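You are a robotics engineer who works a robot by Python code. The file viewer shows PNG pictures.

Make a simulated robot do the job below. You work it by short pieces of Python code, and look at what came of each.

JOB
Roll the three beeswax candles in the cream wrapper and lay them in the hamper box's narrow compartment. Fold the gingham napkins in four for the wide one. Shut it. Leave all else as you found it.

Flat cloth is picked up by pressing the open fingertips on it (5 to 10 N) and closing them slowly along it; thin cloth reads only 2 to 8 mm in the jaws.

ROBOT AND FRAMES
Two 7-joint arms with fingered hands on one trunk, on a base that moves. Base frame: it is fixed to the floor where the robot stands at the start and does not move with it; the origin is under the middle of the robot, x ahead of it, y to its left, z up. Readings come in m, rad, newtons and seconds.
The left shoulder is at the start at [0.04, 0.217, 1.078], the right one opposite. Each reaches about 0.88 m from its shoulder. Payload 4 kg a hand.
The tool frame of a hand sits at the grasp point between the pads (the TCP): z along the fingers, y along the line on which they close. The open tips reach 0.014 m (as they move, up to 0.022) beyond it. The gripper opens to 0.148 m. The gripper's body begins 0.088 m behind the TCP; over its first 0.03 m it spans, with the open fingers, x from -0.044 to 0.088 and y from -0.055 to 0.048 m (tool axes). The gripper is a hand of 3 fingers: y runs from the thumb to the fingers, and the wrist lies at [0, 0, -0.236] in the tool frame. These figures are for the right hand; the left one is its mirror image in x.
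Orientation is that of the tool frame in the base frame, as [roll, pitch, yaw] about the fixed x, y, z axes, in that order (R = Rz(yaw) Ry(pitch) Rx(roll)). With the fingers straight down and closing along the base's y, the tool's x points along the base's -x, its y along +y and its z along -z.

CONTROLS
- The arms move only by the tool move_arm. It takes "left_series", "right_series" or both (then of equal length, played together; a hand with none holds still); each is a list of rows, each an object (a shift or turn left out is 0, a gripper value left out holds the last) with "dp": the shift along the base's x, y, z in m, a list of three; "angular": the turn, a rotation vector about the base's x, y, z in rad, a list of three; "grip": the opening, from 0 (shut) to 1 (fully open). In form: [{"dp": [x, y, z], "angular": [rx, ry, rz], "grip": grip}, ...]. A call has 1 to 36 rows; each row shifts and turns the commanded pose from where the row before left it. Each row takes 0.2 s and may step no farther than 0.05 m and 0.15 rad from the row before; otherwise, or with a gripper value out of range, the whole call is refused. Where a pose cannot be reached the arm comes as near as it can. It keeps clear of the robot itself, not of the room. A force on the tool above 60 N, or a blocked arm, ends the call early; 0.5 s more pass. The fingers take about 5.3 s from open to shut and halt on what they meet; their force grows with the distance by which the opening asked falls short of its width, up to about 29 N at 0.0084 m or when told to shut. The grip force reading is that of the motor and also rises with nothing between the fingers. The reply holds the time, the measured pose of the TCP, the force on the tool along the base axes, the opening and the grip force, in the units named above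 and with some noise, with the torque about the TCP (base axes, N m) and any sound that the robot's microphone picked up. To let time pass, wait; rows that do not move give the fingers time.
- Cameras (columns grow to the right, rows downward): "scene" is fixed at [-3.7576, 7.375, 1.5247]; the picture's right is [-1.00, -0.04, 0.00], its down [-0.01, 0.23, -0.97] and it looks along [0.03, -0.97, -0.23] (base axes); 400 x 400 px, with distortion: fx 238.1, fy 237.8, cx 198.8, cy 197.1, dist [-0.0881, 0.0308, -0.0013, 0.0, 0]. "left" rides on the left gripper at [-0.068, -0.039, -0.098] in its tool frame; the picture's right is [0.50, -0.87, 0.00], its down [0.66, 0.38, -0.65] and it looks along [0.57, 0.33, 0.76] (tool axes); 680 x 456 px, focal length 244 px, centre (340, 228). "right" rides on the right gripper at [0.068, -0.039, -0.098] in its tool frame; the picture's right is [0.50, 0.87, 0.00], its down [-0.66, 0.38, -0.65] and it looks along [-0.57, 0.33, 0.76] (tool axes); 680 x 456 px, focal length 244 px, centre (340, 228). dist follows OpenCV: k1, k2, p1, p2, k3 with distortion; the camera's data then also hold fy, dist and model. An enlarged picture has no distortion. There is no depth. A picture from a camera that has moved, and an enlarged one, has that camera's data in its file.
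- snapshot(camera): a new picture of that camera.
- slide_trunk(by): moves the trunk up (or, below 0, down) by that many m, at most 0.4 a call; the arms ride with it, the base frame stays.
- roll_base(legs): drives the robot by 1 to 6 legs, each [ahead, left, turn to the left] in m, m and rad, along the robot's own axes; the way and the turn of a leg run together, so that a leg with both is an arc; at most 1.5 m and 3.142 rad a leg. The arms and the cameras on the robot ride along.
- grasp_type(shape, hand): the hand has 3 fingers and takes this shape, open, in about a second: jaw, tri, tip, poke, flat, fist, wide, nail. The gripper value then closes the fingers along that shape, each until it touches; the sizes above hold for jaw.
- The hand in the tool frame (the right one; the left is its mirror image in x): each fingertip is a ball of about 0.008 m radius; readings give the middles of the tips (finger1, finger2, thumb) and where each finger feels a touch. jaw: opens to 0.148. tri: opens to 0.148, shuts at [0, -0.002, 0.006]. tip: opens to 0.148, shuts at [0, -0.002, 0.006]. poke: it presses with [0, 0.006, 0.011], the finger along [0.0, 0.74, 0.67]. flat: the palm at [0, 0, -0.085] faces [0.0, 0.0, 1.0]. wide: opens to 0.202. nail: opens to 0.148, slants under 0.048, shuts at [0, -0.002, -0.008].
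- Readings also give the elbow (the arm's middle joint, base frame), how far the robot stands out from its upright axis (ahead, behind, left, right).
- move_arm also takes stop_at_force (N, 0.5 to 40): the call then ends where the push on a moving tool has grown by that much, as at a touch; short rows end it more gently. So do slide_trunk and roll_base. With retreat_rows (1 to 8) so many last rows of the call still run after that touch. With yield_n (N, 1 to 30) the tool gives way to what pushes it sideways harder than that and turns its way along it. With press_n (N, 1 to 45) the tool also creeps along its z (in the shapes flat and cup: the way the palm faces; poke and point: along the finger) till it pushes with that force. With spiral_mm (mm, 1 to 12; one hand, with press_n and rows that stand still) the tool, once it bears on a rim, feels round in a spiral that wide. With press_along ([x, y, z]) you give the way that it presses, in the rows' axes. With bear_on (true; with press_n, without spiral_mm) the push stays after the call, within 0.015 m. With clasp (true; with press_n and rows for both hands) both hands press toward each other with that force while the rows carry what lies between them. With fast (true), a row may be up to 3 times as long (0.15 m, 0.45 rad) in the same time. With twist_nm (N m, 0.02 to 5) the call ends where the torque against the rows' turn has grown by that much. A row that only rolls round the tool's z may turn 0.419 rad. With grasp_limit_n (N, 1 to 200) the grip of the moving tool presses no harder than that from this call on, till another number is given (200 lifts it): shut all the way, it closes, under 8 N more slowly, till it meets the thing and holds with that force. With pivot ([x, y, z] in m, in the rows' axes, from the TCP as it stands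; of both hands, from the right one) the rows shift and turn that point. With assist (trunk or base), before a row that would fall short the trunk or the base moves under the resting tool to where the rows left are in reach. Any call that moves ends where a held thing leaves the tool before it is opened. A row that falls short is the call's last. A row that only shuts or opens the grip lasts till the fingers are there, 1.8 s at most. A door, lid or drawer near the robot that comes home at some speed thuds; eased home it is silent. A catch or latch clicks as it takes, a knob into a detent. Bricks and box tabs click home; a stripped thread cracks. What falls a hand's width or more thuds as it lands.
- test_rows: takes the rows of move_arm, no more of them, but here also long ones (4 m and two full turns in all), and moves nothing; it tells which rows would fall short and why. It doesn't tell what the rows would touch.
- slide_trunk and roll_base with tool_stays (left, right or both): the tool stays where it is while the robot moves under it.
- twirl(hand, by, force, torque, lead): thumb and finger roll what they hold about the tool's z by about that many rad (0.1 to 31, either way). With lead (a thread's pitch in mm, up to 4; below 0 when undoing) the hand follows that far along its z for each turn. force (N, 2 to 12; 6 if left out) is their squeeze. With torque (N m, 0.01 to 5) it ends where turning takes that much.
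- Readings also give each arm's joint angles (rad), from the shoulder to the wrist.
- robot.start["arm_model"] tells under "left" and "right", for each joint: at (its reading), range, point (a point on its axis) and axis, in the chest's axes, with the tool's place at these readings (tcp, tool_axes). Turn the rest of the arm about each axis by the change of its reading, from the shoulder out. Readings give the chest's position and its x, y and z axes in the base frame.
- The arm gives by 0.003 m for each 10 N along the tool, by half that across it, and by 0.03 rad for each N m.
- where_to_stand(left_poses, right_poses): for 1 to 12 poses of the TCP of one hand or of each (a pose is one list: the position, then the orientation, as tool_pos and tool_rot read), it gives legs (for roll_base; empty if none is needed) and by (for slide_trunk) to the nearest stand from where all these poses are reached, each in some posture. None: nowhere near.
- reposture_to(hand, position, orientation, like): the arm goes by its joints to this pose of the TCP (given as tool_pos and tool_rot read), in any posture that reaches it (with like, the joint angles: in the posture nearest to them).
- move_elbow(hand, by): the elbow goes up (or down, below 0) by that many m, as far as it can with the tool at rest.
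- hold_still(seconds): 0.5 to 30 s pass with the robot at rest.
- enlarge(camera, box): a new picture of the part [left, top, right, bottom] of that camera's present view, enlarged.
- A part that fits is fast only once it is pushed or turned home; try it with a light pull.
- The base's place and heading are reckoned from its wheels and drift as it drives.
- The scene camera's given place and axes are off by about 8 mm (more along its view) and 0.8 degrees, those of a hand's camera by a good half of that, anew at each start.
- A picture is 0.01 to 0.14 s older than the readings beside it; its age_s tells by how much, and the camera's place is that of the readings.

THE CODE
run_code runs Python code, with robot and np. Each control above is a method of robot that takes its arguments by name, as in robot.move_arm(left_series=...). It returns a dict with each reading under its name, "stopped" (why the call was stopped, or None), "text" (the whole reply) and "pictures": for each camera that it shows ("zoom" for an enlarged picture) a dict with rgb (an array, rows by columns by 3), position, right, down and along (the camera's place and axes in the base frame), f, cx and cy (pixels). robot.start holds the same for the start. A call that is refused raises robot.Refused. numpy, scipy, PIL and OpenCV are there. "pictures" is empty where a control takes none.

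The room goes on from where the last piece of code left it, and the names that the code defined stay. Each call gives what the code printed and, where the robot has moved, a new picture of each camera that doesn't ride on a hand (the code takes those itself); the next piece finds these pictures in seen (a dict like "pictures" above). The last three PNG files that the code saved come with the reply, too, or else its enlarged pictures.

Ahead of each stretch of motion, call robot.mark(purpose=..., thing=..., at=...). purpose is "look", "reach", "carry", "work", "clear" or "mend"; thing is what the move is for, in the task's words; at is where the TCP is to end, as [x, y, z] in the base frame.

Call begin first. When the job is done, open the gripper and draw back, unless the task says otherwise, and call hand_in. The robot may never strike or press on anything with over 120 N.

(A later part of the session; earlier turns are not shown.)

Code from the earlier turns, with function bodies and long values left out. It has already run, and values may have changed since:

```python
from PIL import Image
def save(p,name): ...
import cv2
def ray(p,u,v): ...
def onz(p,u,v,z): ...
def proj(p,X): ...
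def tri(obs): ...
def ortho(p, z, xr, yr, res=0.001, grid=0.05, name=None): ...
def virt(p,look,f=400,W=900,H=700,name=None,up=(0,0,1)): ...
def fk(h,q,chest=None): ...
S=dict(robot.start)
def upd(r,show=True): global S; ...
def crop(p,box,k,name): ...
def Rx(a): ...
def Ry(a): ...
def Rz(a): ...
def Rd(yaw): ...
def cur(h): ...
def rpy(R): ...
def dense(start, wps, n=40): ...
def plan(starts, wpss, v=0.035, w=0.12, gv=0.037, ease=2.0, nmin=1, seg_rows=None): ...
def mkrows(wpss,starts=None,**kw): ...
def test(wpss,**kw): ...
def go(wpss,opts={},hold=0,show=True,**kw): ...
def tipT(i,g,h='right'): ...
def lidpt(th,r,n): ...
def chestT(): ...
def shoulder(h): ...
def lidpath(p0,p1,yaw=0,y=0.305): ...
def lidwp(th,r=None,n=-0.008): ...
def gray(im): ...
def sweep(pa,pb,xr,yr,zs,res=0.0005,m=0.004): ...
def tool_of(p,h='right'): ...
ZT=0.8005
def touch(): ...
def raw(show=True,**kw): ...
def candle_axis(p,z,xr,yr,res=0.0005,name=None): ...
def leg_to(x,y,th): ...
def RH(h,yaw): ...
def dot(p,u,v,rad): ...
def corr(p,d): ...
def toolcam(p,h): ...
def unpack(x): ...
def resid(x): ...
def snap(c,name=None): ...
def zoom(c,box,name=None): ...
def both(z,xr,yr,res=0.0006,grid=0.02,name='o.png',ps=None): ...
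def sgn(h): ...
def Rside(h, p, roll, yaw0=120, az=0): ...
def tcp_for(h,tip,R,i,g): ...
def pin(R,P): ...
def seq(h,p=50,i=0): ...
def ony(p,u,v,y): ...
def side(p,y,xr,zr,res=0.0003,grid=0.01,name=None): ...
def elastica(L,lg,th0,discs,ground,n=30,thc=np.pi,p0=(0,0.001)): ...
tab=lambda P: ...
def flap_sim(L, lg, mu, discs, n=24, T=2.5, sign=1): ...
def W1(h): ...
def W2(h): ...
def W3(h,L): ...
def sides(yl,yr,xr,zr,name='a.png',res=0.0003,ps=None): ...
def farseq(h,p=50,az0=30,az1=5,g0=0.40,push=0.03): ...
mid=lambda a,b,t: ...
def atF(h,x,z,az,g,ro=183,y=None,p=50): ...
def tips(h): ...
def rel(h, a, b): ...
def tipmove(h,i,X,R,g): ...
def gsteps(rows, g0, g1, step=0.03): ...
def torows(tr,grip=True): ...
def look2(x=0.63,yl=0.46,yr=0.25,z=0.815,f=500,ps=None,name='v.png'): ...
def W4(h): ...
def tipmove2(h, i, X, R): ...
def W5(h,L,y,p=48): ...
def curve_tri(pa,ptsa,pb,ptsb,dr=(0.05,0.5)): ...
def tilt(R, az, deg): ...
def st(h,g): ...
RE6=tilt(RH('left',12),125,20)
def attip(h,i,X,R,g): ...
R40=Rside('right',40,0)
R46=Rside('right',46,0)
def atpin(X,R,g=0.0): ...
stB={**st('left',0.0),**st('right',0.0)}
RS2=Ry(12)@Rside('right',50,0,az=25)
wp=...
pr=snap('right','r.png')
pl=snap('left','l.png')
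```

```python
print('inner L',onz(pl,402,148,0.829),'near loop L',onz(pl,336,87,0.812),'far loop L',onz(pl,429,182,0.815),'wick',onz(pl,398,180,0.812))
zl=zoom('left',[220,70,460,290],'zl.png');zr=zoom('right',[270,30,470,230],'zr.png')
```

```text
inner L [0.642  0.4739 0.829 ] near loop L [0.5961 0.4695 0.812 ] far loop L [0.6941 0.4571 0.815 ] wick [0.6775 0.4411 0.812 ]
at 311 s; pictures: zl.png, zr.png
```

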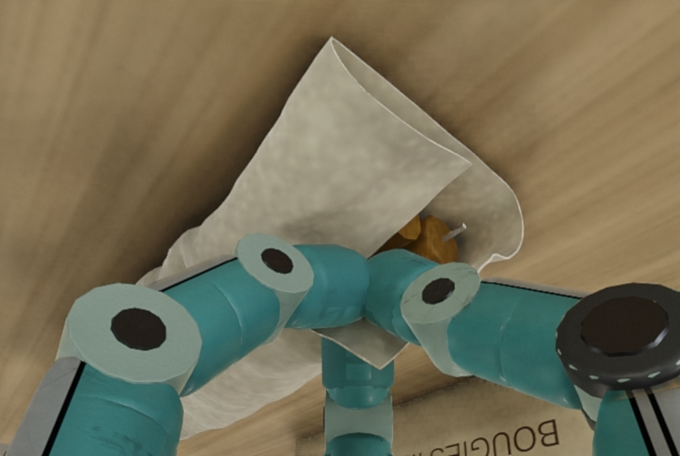

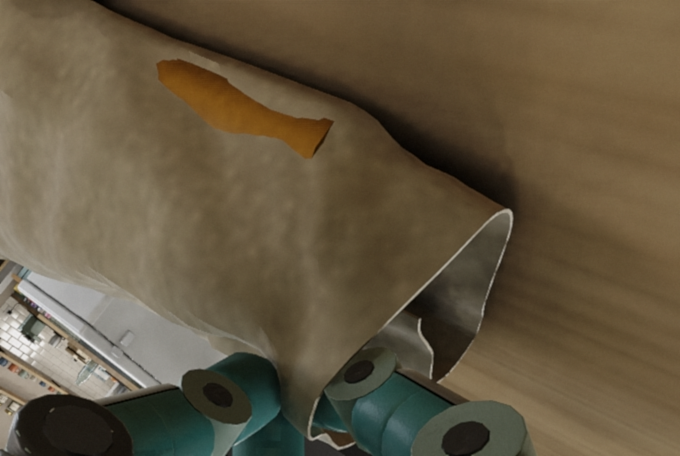

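```python
stB={**st('left',0.0),**st('right',0.0)}
RS3=Ry(0)@Rside('right',46,0,az=14)
RE7=tilt(RH('left',16),140,26)
wp={'right':[atpin((0.634,0.227,0.855),Ry(7)@Rside('right',48,0,az=20)),atpin((0.620,0.228,0.845),RS3)],
    'left':[((0.606,0.455,0.868),tilt(RH('left',20),130,22),0.0),atpin((0.592,0.451,0.843),RE7)]}
test(wp,starts=stB,v=0.008)
robot.mark(purpose='work',thing="the wrapper's far flap, over the candles",at=[0.62,0.224,0.85])
r=go(wp,v=0.008,w=0.08,starts=stB)
pr=snap('right','r.png');pl=snap('left','l.png')
v=virt(pr,(0.62,0.29,0.83),f=450,W=900,H=650,name='v.png')
```

```text
rows 8 every row is in reach
left fingertips at the last pose, as now bent (base frame): [[0.584, 0.453, 0.844], [0.596, 0.447, 0.849], [0.594, 0.459, 0.844]]
right fingertips at the last pose, as now bent (base frame): [[0.62, 0.223, 0.838], [0.614, 0.23, 0.847], [0.625, 0.231, 0.848]]
rows 8
t=315.4 stopped: None
  left [0.5902 0.4523 0.849 ] [ 2.943 -0.408 -0.234] F [-2.1 -1.4  0.4] w 0.0108 g 15.9
  right [0.6199 0.2228 0.8495] [-2.665  0.674 -0.632] F [ 0.  -0.1 -0.8] w 0.0 g 16.1
   err right [-0.0011 -0.001   0.0003] 0.14 q [ 1.37  0.82 -1.45  1.54 -1.37  1.44 -0.63]
   err left [ 0.0002 -0.0004  0.0006] 0.33 q [ 1.47  0.7  -1.5   2.21 -2.42  1.56  2.37]
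    ["left joints allow a turn about the tool's z of: [6.109, -1.047]", "right joints allow a turn about the tool's z of: [3.665, -2.269]"]
at 316 s; pictures: scene, r.png, l.png, v.png
```

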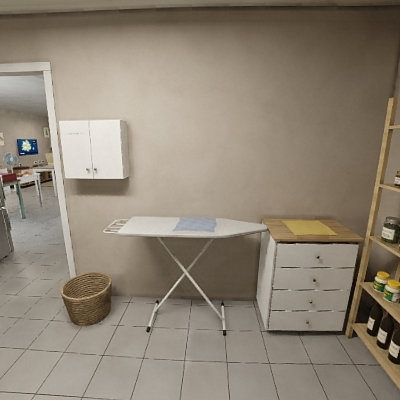

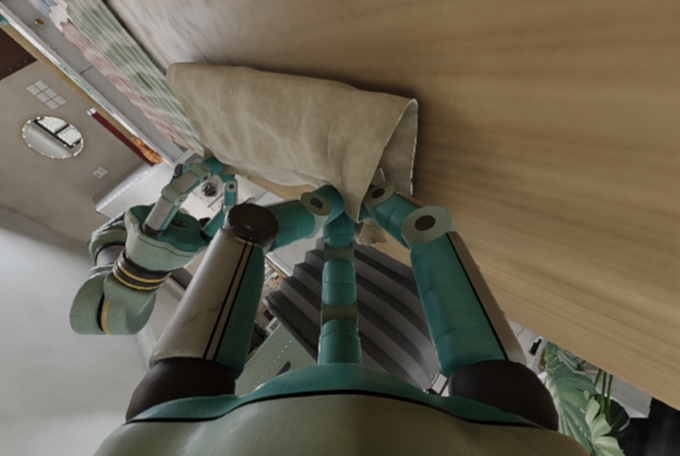

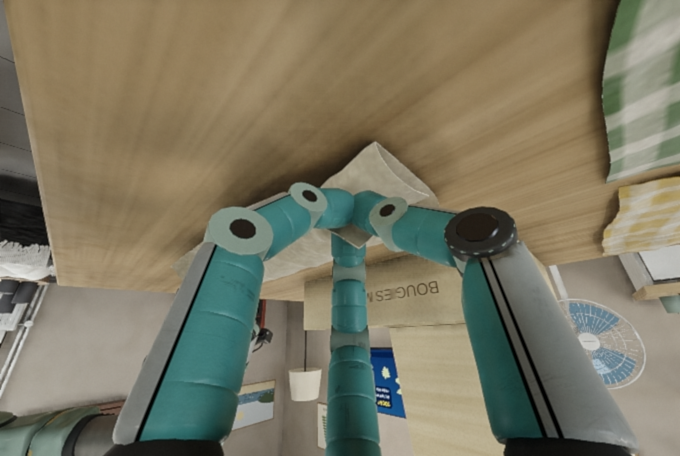

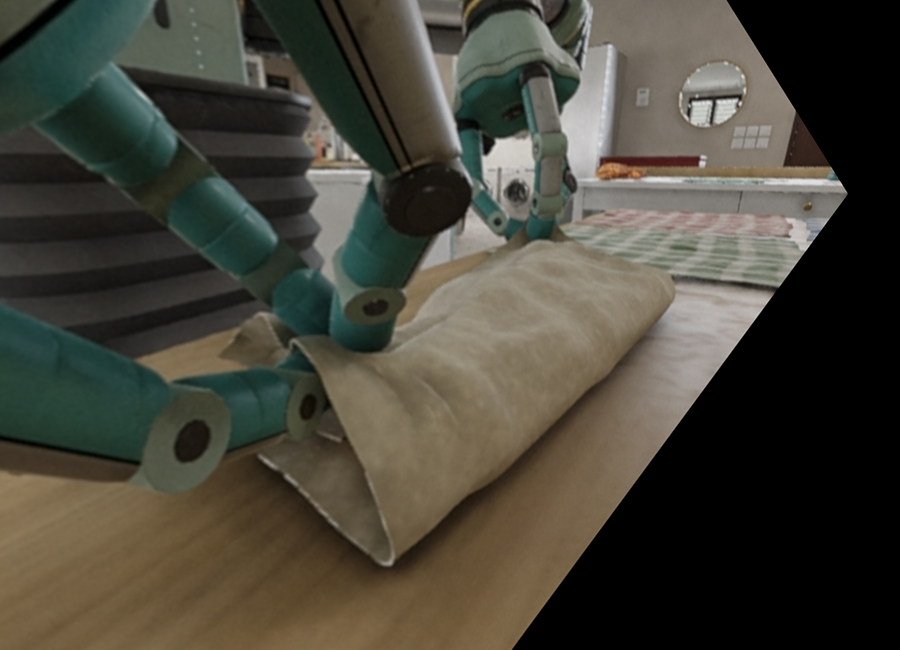

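```python
stB={**st('left',0.0),**st('right',0.0)}
tp=tips('right')[0]; cL=cur('left')
RLv=tilt(RH('left',16),100,28)
wp={'right':[attip('right',0,tp+[0,-0.003,-0.002],RS3,0.18),attip('right',0,tp+[0.005,-0.035,-0.001],RS3,0.24),((0.63,0.19,0.90),Rside('right',38,0,yaw0=135,az=8),0.34),((0.625,0.235,0.935),tilt(Rd(160),265,22),0.45)],
    'left':[(cL[0]+[-0.003,0.002,-0.002],RE7,0.18),(cL[0]+[-0.018,0.016,0.022],RE7,0.24),((0.59,0.515,0.905),tilt(RH('left',16),120,28),0.32),((0.625,0.55,0.915),RLv,0.36)]}
test(wp,starts=stB)
robot.mark(purpose='clear',thing="the wrapper's far flap",at=[0.625,0.235,0.935])
r=go(wp,v=[0.01,0.012,0.025,0.025],starts=stB)
pr=snap('right','r.png');pl=snap('left','l.png')
both(0.825,(0.54,0.72),(0.18,0.50),res=0.0005,ps={'left':pl,'right':pr});
```

```text
rows 15 every row is in reach
left fingertips at the last pose, as now bent (base frame): [[0.618, 0.55, 0.912], [0.631, 0.544, 0.915], [0.628, 0.556, 0.908]]
right fingertips at the last pose, as now bent (base frame): [[0.631, 0.232, 0.925], [0.619, 0.238, 0.928], [0.628, 0.243, 0.931]]
rows 16
t=320.1 stopped: None
  left [0.6248 0.5508 0.9144] [ 2.697 -0.215 -0.229] F [-3.3 -1.9 -0.3] w 0.0526 g 0.1
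  right [0.6262 0.2347 0.9347] [-2.766  0.094 -0.333] F [ 0.4  0.4 -0.3] w 0.0667 g 0.0
   err right [ 0.0012 -0.0003 -0.0003] 0.31 q [ 1.72  0.74 -1.54  1.77 -1.74  1.58 -0.66]
   err left [-0.0002  0.0008 -0.0006] 0.49 q [ 1.54  0.92 -1.36  1.82 -1.78  1.56  1.72]
    ["left joints allow a turn about the tool's z of: [4.712, -1.92]", "right joints allow a turn about the tool's z of: [4.189, -2.269]"]
at 320 s; pictures: scene, r.png, l.png, o.png
```

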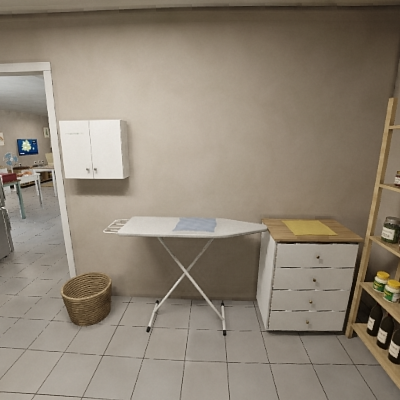

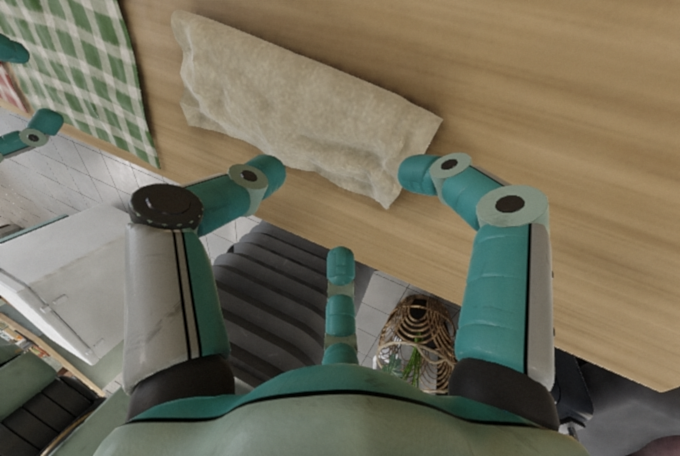

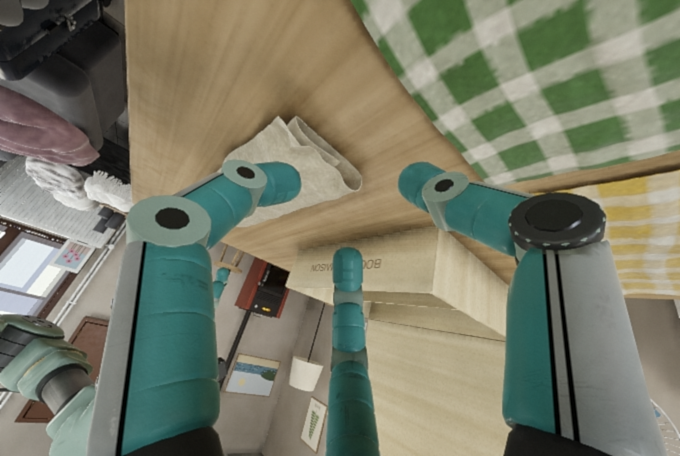

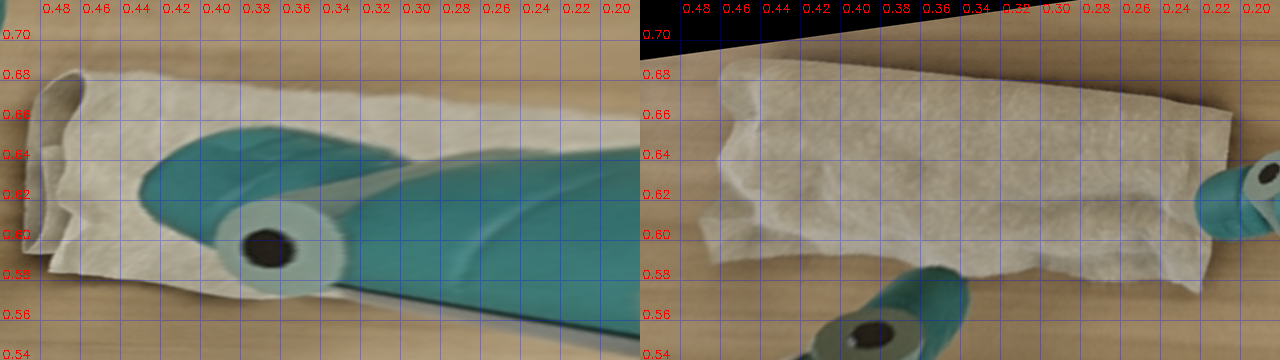

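```python
zl=zoom('left',[215,100,385,230],'zl.png');zr=zoom('right',[160,0,460,220],'zr.png')
side(zl,0.466,(0.57,0.71),(0.79,0.86),res=0.00015,name='a.png');
```

```text
at 320 s; pictures: zl.png, zr.png, a.png
```

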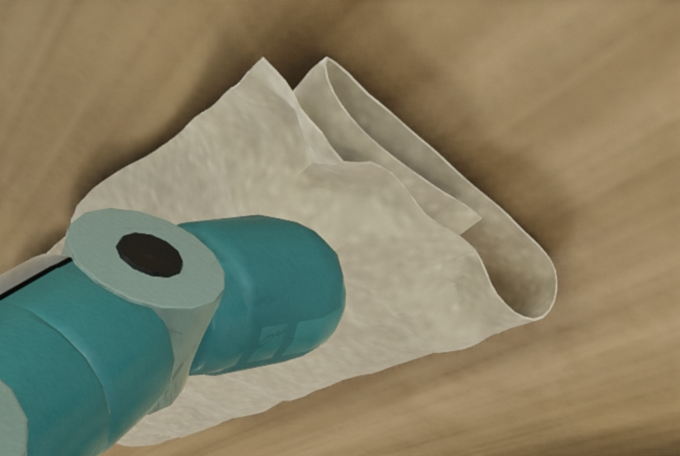

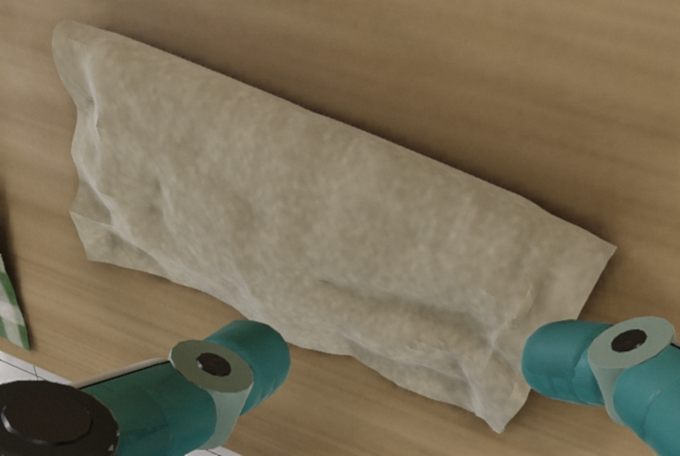

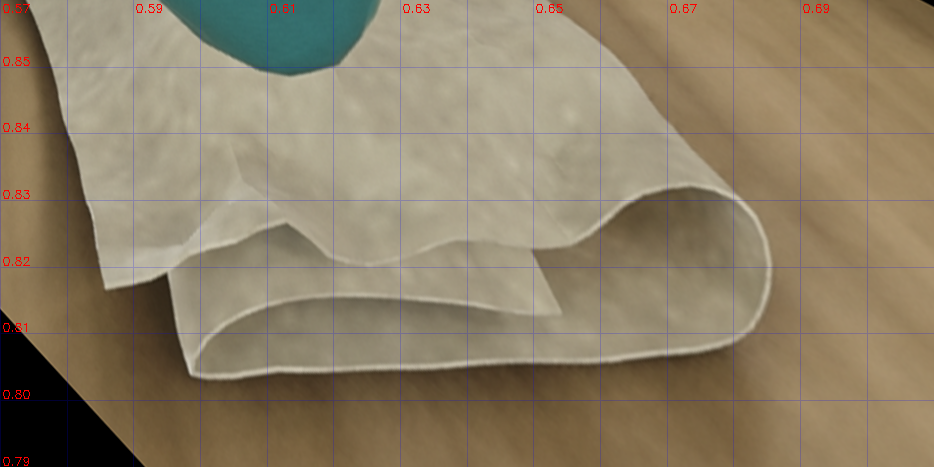

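```python
robot.mark(purpose='reach',thing='the roll of candles in the cream wrapper',at=[0.645,0.343,0.815])
leg=leg_to(0.18,0.45,np.radians(35));print(leg)
r=robot.roll_base(legs=[leg],tool_stays='both');upd(r)
print(S['robot x, y, heading'],S['stands out'],shoulder('right'),shoulder('left'),S['right_joint angles'],S['left_joint angles'])
pr=snap('right','r.png');pl=snap('left','l.png')
both(0.825,(0.54,0.72),(0.18,0.50),res=0.0005,ps={'left':pl,'right':pr});
```

```text
[0.08355163876947876, 0.06468325555639112, 0.6158652381980153]
t=325.6 stopped: None
  left [0.6237 0.5437 0.9145] [ 2.7   -0.209 -0.241] F [-0.4 -1.4  0.6] w 0.0526 g 0.1
  right [0.6204 0.228  0.9345] [-2.763  0.1   -0.344] F [ 0.3  0.9 -0.2] w 0.0667 g 0.0
[0.1793, 0.4471, 0.602] [0.52, 0.28, 0.28, 0.63] [0.3345 0.2885 1.0774] [0.0883 0.6448 1.0791] [1.798, 1.976, -1.4, 2.314, -1.801, 1.899, -0.819] [1.578, 0.03, -1.426, 1.494, -1.78, 1.543, 1.672]
at 326 s; pictures: scene, r.png, l.png, o.png
```

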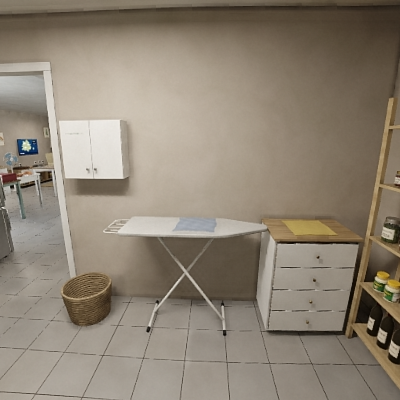

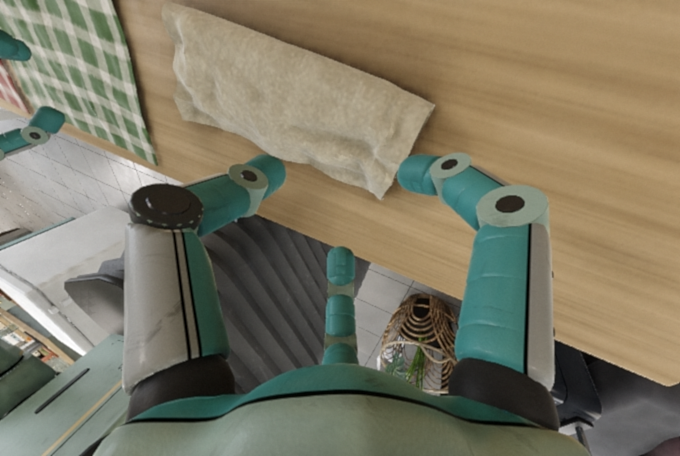

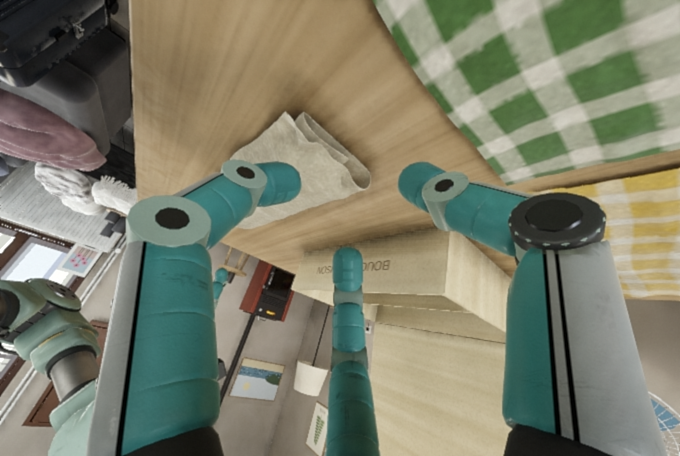

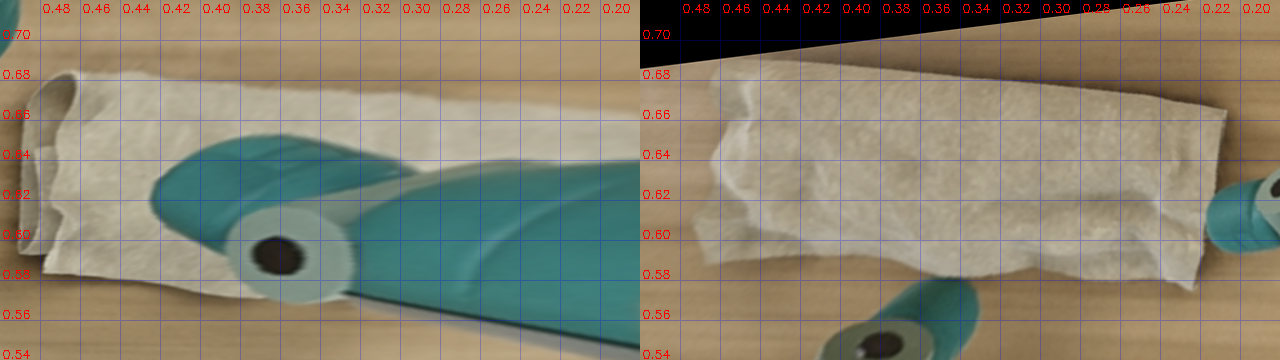

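```python
RG=Rd(265.2); PG=np.array([0.654,0.345,0.822])
wp={'right':[((0.64,0.30,0.915),tilt(Rd(215),265,10),0.68),(PG+[0,0,0.05],RG,0.855),(PG,RG,0.855)]}
wp2={'right':wp['right']+[((0.70,0.34,0.93),tilt(Rd(268),180,5)),((0.95,0.31,0.96),tilt(Rd(270),180,20)),((1.047,0.30,0.90),tilt(Rd(270),180,30)),((1.04,0.30,0.90),tilt(Rd(270),180,42))]}
t=test(wp2)
```

```text
rows 35 every row is in reach
right fingertips at the last pose, as now bent (base frame): [[1.059, 0.338, 0.91], [1.058, 0.267, 0.909], [1.013, 0.302, 0.868]]
at 326 s; pictures: scene
```

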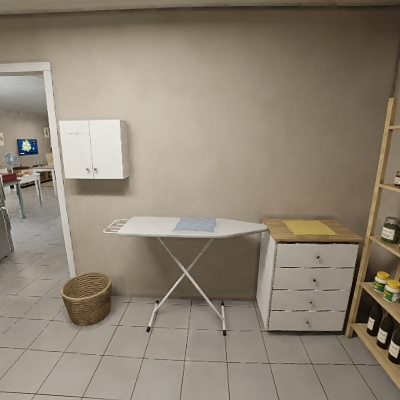

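```python
r=go({'right':wp['right'][:2]},w=0.135)
pr=snap('right','r.png');pl=snap('left','l.png');print(tips('right'))
both(0.815,(0.54,0.72),(0.18,0.50),res=0.0005,ps={'left':pl,'right':pr});
```

```text
rows 16
t=329.9 stopped: None
  left [0.6237 0.5439 0.9144] [ 2.7   -0.209 -0.241] F [-0.1 -1.9  0.5] w 0.0526 g 0.1
  right [0.6533 0.3456 0.8726] [-3.138 -0.002  1.487] F [0.6 0.7 0.5] w 0.1258 g 0.1
   err right [-0.0007  0.0006  0.0006] 0.24 q [ 1.58  1.35 -1.46  2.32 -2.17  2.03 -2.15]
    ["right joints allow a turn about the tool's z of: [5.76, -0.873]"]
[[0.6937 0.404  0.867 ]
 [0.6828 0.2808 0.8661]
 [0.5817 0.3515 0.8661]]
at 330 s; pictures: scene, r.png, l.png, o.png
```

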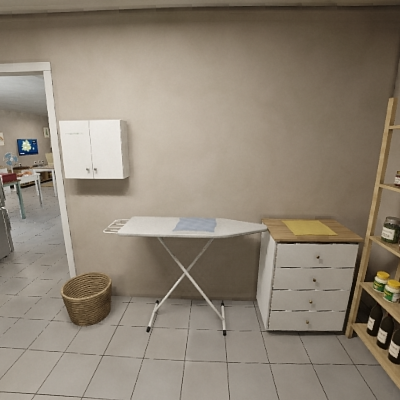

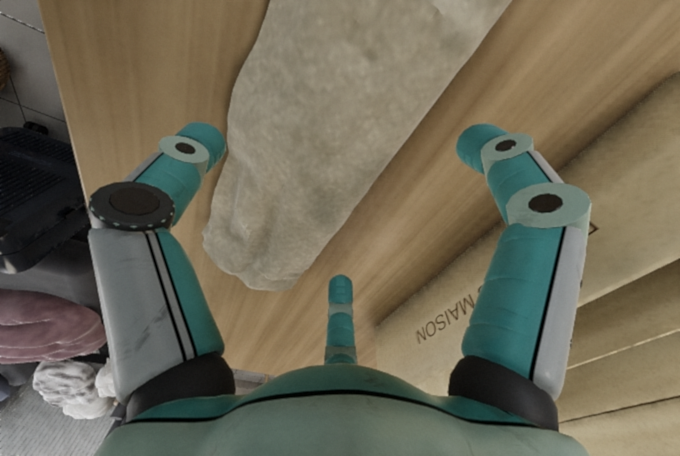

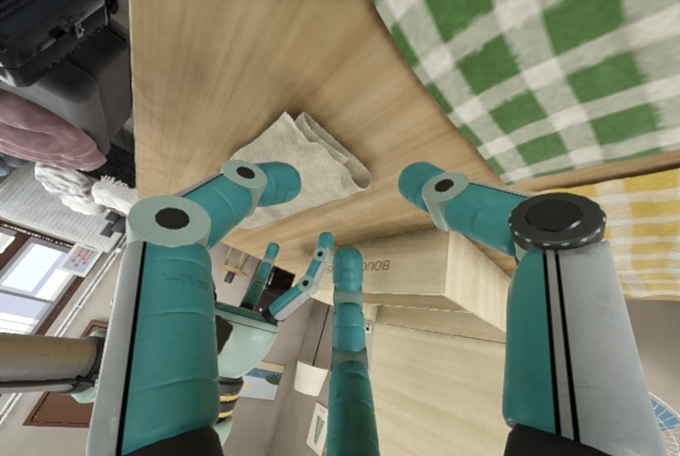

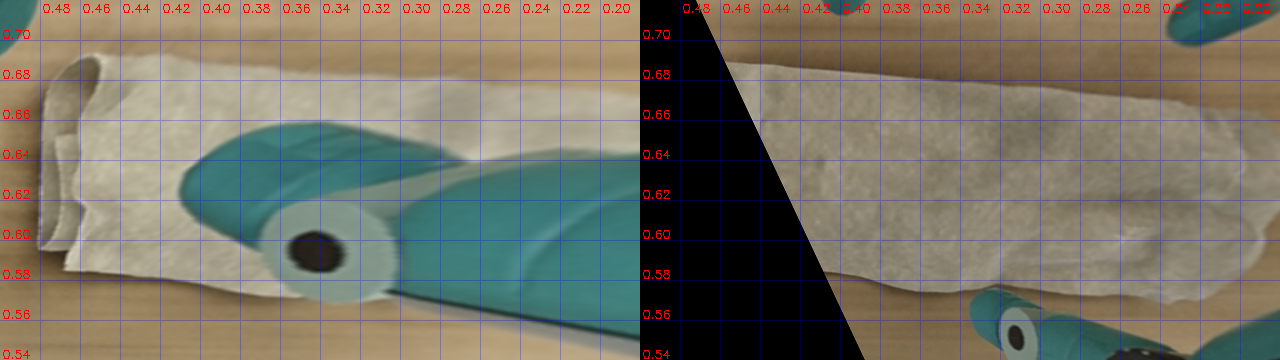

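```python
PG=np.array([0.656,0.345,0.8185])
r=go({'right':[(PG,RG,0.855)]},v=0.016,show=False)
r=raw(right_series=[{'dp':[0,0,0]}]*6,press_n=13)
print(tips('right'),S['right_touch'])
pr=snap('right','r.png')
```

```text
t=333.2 stopped: None
  left [0.623  0.544  0.9147] [ 2.7   -0.209 -0.241] F [-0.4 -2.1  0.4] w 0.0526 g 0.1
  right [0.6559 0.3459 0.8135] [ 3.14  -0.003  1.485] F [-1.5 -0.6 15.2] w 0.1265 g 0.0
[[0.6967 0.4044 0.8076]
 [0.6865 0.2803 0.8084]
 [0.5844 0.352  0.8066]] [[0.0663, 0.0377, 0.0139], [-0.067, 0.0376, 0.0128], None]
at 333 s; pictures: scene, r.png
```

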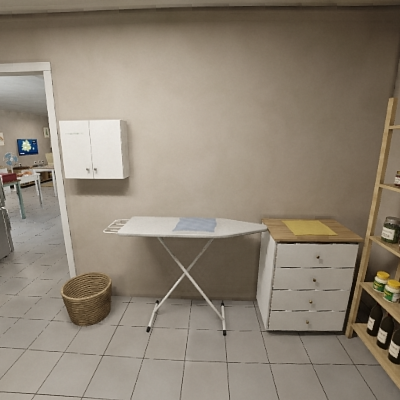

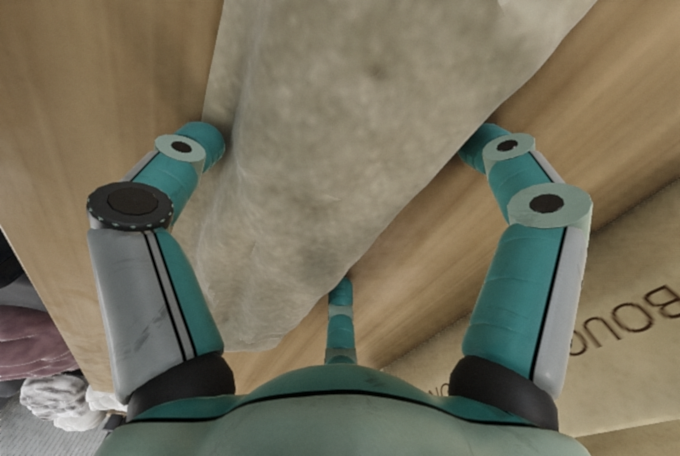

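```python
rows=[{'dp':[0,0,0],'grip':g} for g in np.linspace(0.825,0.645,7)]+[{'dp':[0,0,0]}]*2
r=raw(right_series=rows,grasp_limit_n=14)
print(tips('right'),S['right_fingertips'],[l for l in r['text'].split('\n') if 'touch' in l])
pr=snap('right','r.png');pl=snap('left');zl=zoom('left',[215,90,400,240],'zl.png')
```

```text
t=336.8 stopped: None
  left [0.6231 0.5441 0.9148] [ 2.7   -0.209 -0.241] F [-0.7 -2.   0.4] w 0.0526 g 0.0
  right [0.6563 0.3465 0.8146] [ 3.133 -0.005  1.487] F [ 0.2  0.8 16. ] w 0.0874 g 0.6
[[0.6888 0.3844 0.809 ]
 [0.682  0.3044 0.8092]
 [0.602  0.3512 0.8083]] [[0.0405, 0.0292, 0.0061], [-0.0398, 0.0291, 0.0055], [0.0001, -0.0546, 0.0058]] ['right_touch: [[0.0429, 0.0244, 0.0156], [-0.0433, 0.0241, 0.0144], -]']
at 337 s; pictures: scene, r.png, zl.png
```

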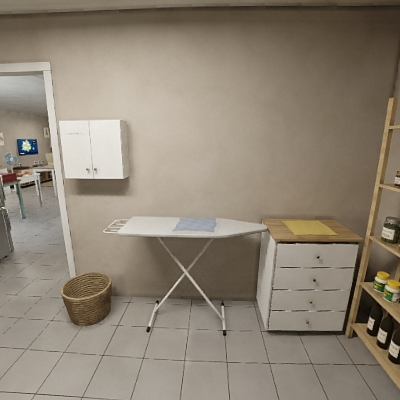

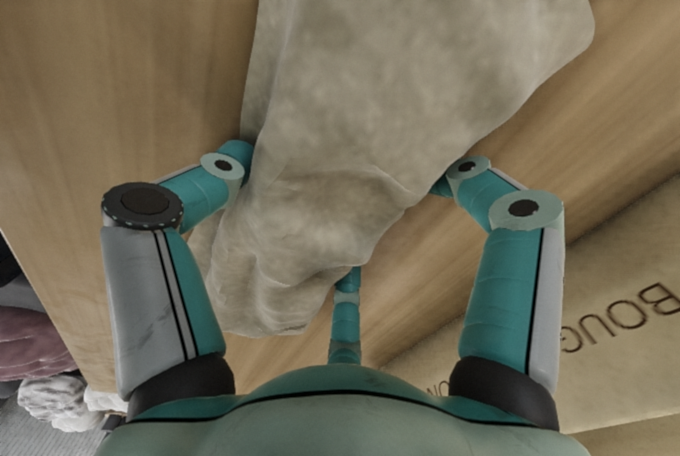

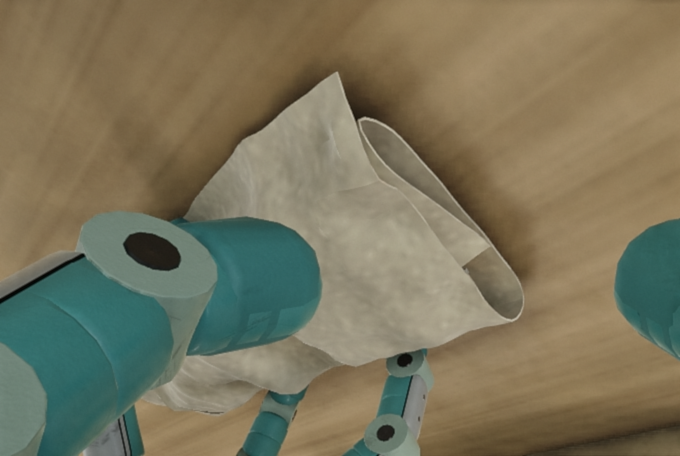

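```python
def rep(h='right'):
    print('w',S[h+'_width'],'g',S[h+'_grasp_force'],'F',S[h+'_contact_force'],'tips',S[h+'_fingertips'],[l for l in S['text'].split('\n') if 'touch' in l],np.round(tips(h)[:,2],4))
rows=[{'dp':[0,0,0],'grip':g} for g in (0.56,0.53,0.50)]+[{'dp':[0,0,0]}]*2
r=raw(right_series=rows,show=False);rep()
upd(robot.hold_still(seconds=3),show=False);rep()
pr=snap('right','r.png');pl=snap('left');zl=zoom('left',[215,90,400,240],'zl.png')
```

```text
w 0.0819 g 14.7 F [0.1, 0.8, 14.5] tips [[0.0327, 0.0279, 0.0046], [-0.0342, 0.027, 0.0046], [0.0001, -0.0546, 0.0058]] ['right_touch: [[0.0345, 0.0227, 0.011], [-0.035, 0.0237, 0.0117], [0.0003, -0.0481, 0.006]]'] [0.8098 0.8094 0.8081]
w 0.0817 g 13.8 F [-0.1, 0.8, 14.5] tips [[0.0327, 0.0279, 0.0046], [-0.0342, 0.027, 0.0046], [0.0001, -0.0546, 0.0058]] ['right_touch: [[0.0354, 0.023, 0.0108], [-0.0358, 0.0229, 0.0112], [0.0, -0.0485, 0.0062]]'] [0.8097 0.8095 0.8081]
at 345 s; pictures: scene, r.png, zl.png
```

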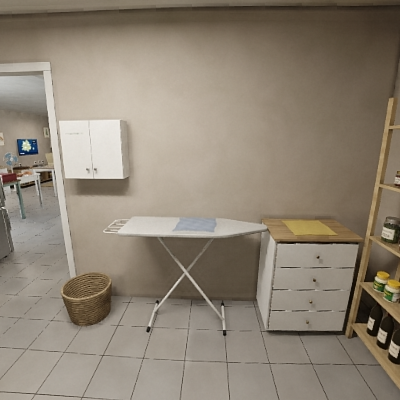

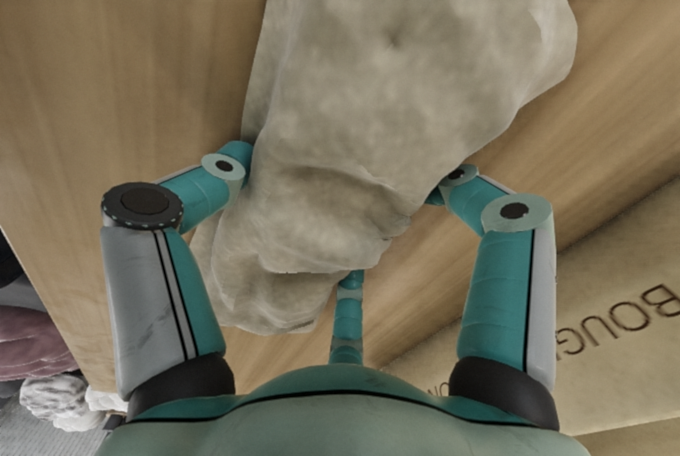

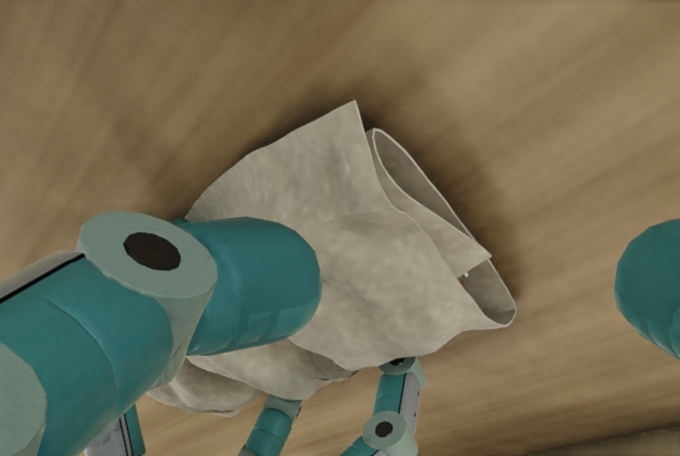

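```python
robot.mark(purpose='carry',thing='the roll of candles in the cream wrapper',at=[0.656,0.346,0.826])
r=raw(right_series=[{'dp':[0,0,d]} for d in (0.002,0.003,0.003,0.003,0.003,0.002)],show=False);rep();print(cur('right')[0])
for k in range(3):
    upd(robot.hold_still(seconds=1),show=False);rep()
pr=snap('right','r.png');pl=snap('left');zl=zoom('left',[215,90,400,240],'zl.png')
```

```text
w 0.0792 g 14.4 F [0.1, 0.7, -1.4] tips [[0.0305, 0.0264, 0.0048], [-0.0303, 0.0283, 0.0043], [-0.0002, -0.0545, 0.0055]] ['right_touch: [[0.0309, 0.0214, 0.0053], [-0.0297, 0.0207, 0.0043], [-0.0004, -0.0465, 0.0065]]'] [0.8201 0.8203 0.8188]
[0.6563 0.3454 0.8246]
w 0.0792 g 13.6 F [-0.2, 0.7, -1.9] tips [[0.0305, 0.0264, 0.0048], [-0.0303, 0.0283, 0.0043], [-0.0002, -0.0545, 0.0055]] ['right_touch: [[0.0309, 0.0203, 0.0054], [-0.0296, 0.0213, 0.0051], [-0.0005, -0.0472, 0.0057]]'] [0.82   0.8202 0.8187]
w 0.0792 g 13.6 F [-0.3, 0.7, -1.8] tips [[0.0305, 0.0264, 0.0048], [-0.0303, 0.0283, 0.0043], [-0.0002, -0.0545, 0.0055]] ['right_touch: [[0.0308, 0.0209, 0.0048], [-0.0296, 0.0211, 0.0045], [-0.0013, -0.0464, 0.0059]]'] [0.82   0.8202 0.8187]
w 0.0792 g 14.4 F [-0.2, 0.9, -1.6] tips [[0.0305, 0.0264, 0.0048], [-0.0303, 0.0283, 0.0043], [-0.0002, -0.0545, 0.0055]] ['right_touch: [[0.0304, 0.0206, 0.0053], [-0.0299, 0.0212, 0.0048], [0.0006, -0.0472, 0.0058]]'] [0.82   0.8202 0.8187]
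at 350 s; pictures: scene, r.png, zl.png
```

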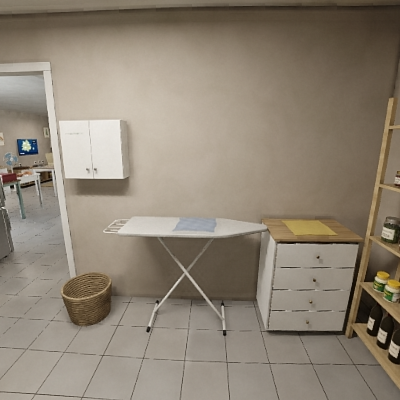

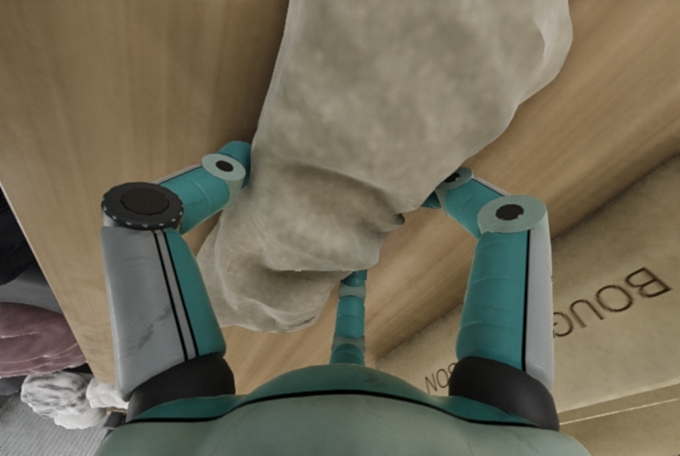

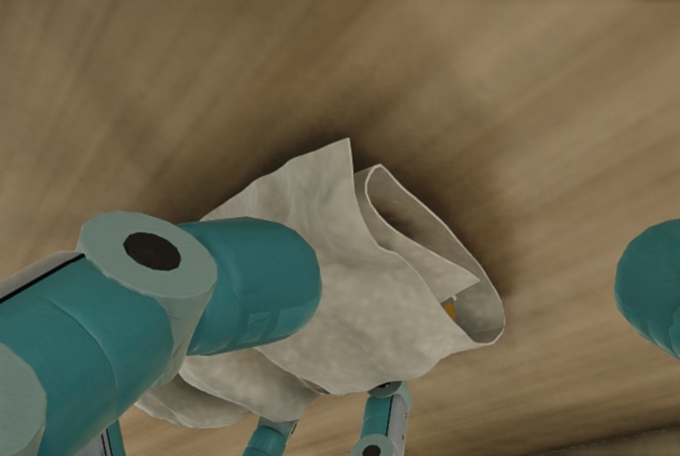

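```python
box=[305,160,365,215]
za=zoom('left',box); ra=snap('right')
upd(robot.hold_still(seconds=5),show=False);rep()
zb=zoom('left',box); rb=snap('right')
Image.fromarray(np.hstack([za['rgb'],zb['rgb']]).astype(np.uint8)).save('a.png')
A=cv2.cvtColor(np.asarray(za['rgb']).astype(np.uint8),cv2.COLOR_RGB2GRAY);B=cv2.cvtColor(np.asarray(zb['rgb']).astype(np.uint8),cv2.COLOR_RGB2GRAY)
Image.fromarray(np.dstack([A,B,B])).save('b.png');print(za['f'],np.linalg.norm(za['position']-np.array([0.67,0.44,0.82])))
```

```text
w 0.0792 g 13.9 F [-0.1, 0.5, -1.6] tips [[0.0305, 0.0264, 0.0048], [-0.0303, 0.0283, 0.0043], [-0.0002, -0.0545, 0.0055]] ['right_touch: [[0.0312, 0.0217, 0.0051], [-0.0301, 0.021, 0.005], [0.0001, -0.0466, 0.0058]]'] [0.82   0.8202 0.8187]
2019.5 0.2604815247502645
at 355 s; pictures: scene, a.png, b.png
```

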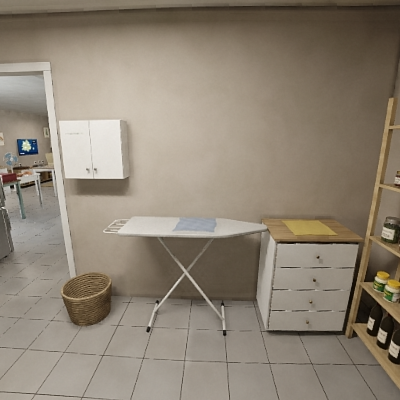

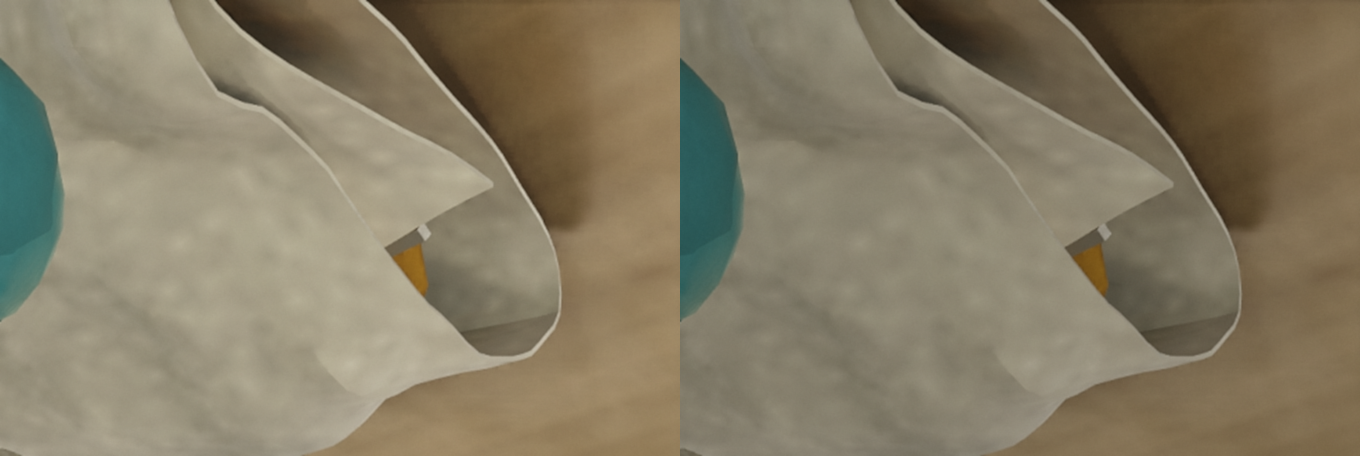

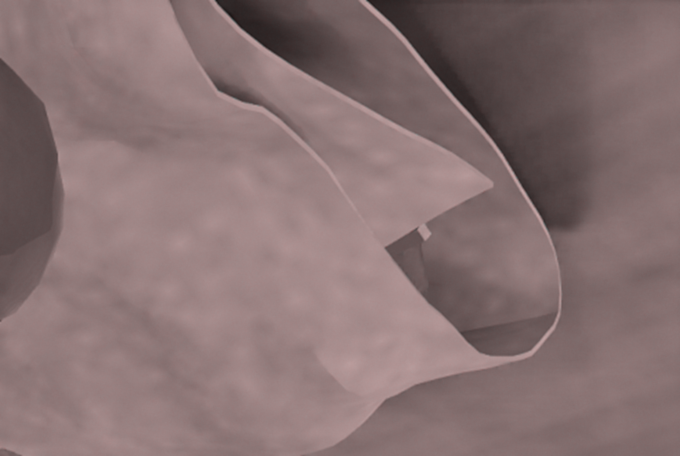

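```python
robot.mark(purpose='carry',thing='the roll of candles to the narrow compartment',at=[1.045,0.30,0.90])
r=go({'right':[((0.735,0.325,0.838),tilt(Rd(270),180,7))]},v=0.011,ease=3,show=False);print(r['stopped']);rep();print(cur('right')[0])
pr=snap('right','r.png');pl=snap('left','l.png')
```

```text
None
w 0.0787 g 13.8 F [-0.5, 0.9, -1.7] tips [[0.0303, 0.0269, 0.0049], [-0.0295, 0.0266, 0.0051], [-0.0002, -0.0545, 0.0055]] ['right_touch: [[0.0296, 0.0218, 0.0048], [-0.0304, 0.0207, 0.0057], [0.0001, -0.048, 0.0058]]'] [0.8358 0.8358 0.8257]
[0.7348 0.3252 0.8376]
at 357 s; pictures: scene, r.png, l.png
```

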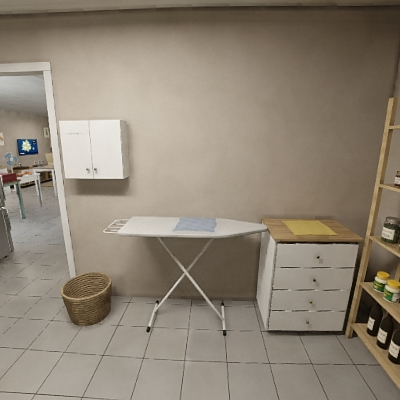

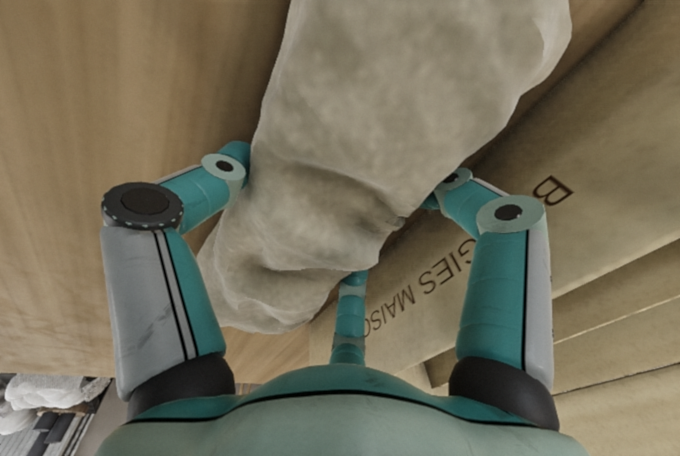

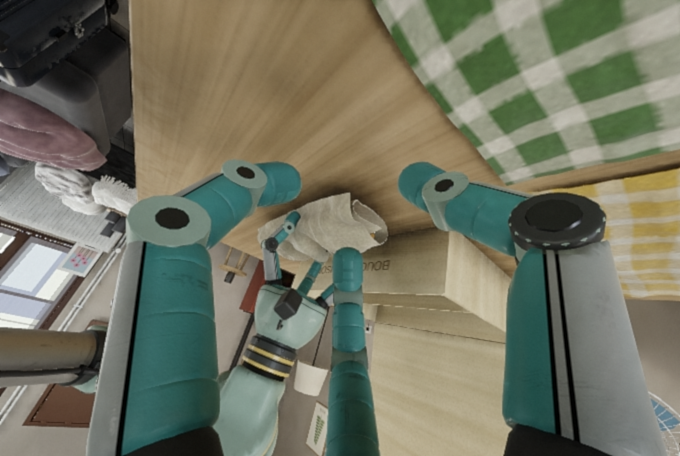

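```python
def boxlines(dx=0,dy=0):
    x0,x1,y0,y1,zt=0.809+dx,1.084+dx,0.123+dy,0.478+dy,0.889
    L_=[]
    for z in (ZT,zt):
        L_+= [((x0,y0,z),(x0,y1,z)),((x0,y0,z),(x1,y0,z)),((x0,y1,z),(x1,y1,z)),((x1,y0,z),(x1,y1,z))]
    L_+=[((x0,y0,ZT),(x0,y0,zt)),((x0,y1,ZT),(x0,y1,zt))]
    L_+=[((0.987+dx,y0+0.006,0.86),(0.987+dx,y1-0.006,0.86)),((0.993+dx,y0+0.006,0.86),(0.993+dx,y1-0.006,0.86)),((x1-0.006,y0,zt),(x1-0.006,y1,zt))]
    return L_
def overlay(p,lines,name=None,col=(255,0,0)):
    im=np.ascontiguousarray(np.asarray(p['rgb']).astype(np.uint8).copy())
    for a_,b_ in lines:
        X=np.linspace(a_,b_,25);uv,d=proj(p,X)
        for (u,v),dd in zip(uv,d):
            if dd>0.02 and 0<=u<im.shape[1] and 0<=v<im.shape[0]: cv2.circle(im,(int(round(u)),int(round(v))),1,col,-1)
    if name: Image.fromarray(im).save(name)
    return im
zr=zoom('right',[300,150,680,456]);zl=zoom('left',[290,200,560,400])
overlay(zr,boxlines(0,0.003),'a.png');overlay(zl,boxlines(0,0.003),'b.png');
```

```text
at 357 s; pictures: a.png, b.png
```

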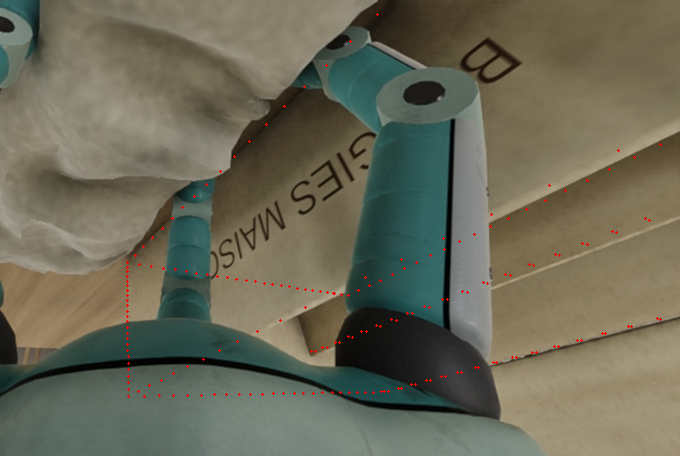

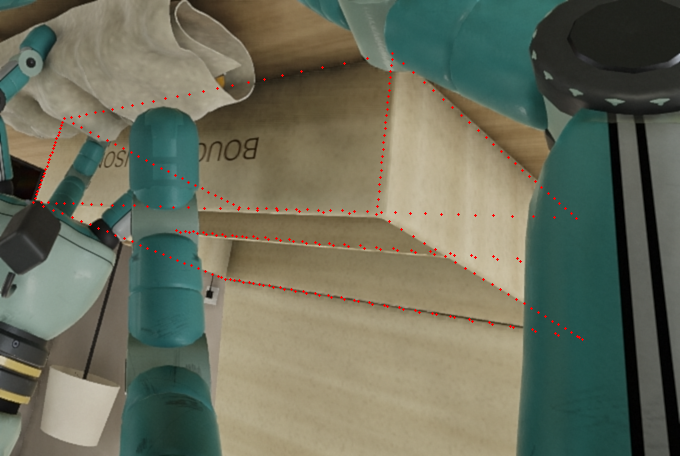

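```python
def RT(t): return tilt(Rd(270),180,t)
wp={'right':[((0.741,0.322,0.895),RT(9)),((0.79,0.317,0.943),RT(12)),((0.91,0.31,0.944),RT(19)),((1.03,0.305,0.927),RT(27))]}
r=go(wp,v=0.02,ease=4,show=False);print(r['stopped']);rep();print(cur('right')[0],tips('right'))
pr=snap('right');pl=snap('left');overlay(pr,boxlines(0,0.003),'r.png');zl=zoom('left',[290,220,450,340],'zl.png')
```

```text
None
w 0.0777 g 13.4 F [0.1, 1.3, -1.6] tips [[0.029, 0.0279, 0.0051], [-0.0287, 0.0271, 0.0039], [-0.0002, -0.0545, 0.0055]] ['right_touch: [[0.0291, 0.0211, 0.0039], [-0.0279, 0.0201, 0.003], [0.0004, -0.0481, 0.0037]]'] [0.9353 0.936  0.8973]
[1.0295 0.3053 0.9271] [[1.0566 0.3343 0.9353]
 [1.0554 0.2766 0.936 ]
 [0.9835 0.3051 0.8973]]
at 363 s; pictures: scene, r.png, zl.png
```

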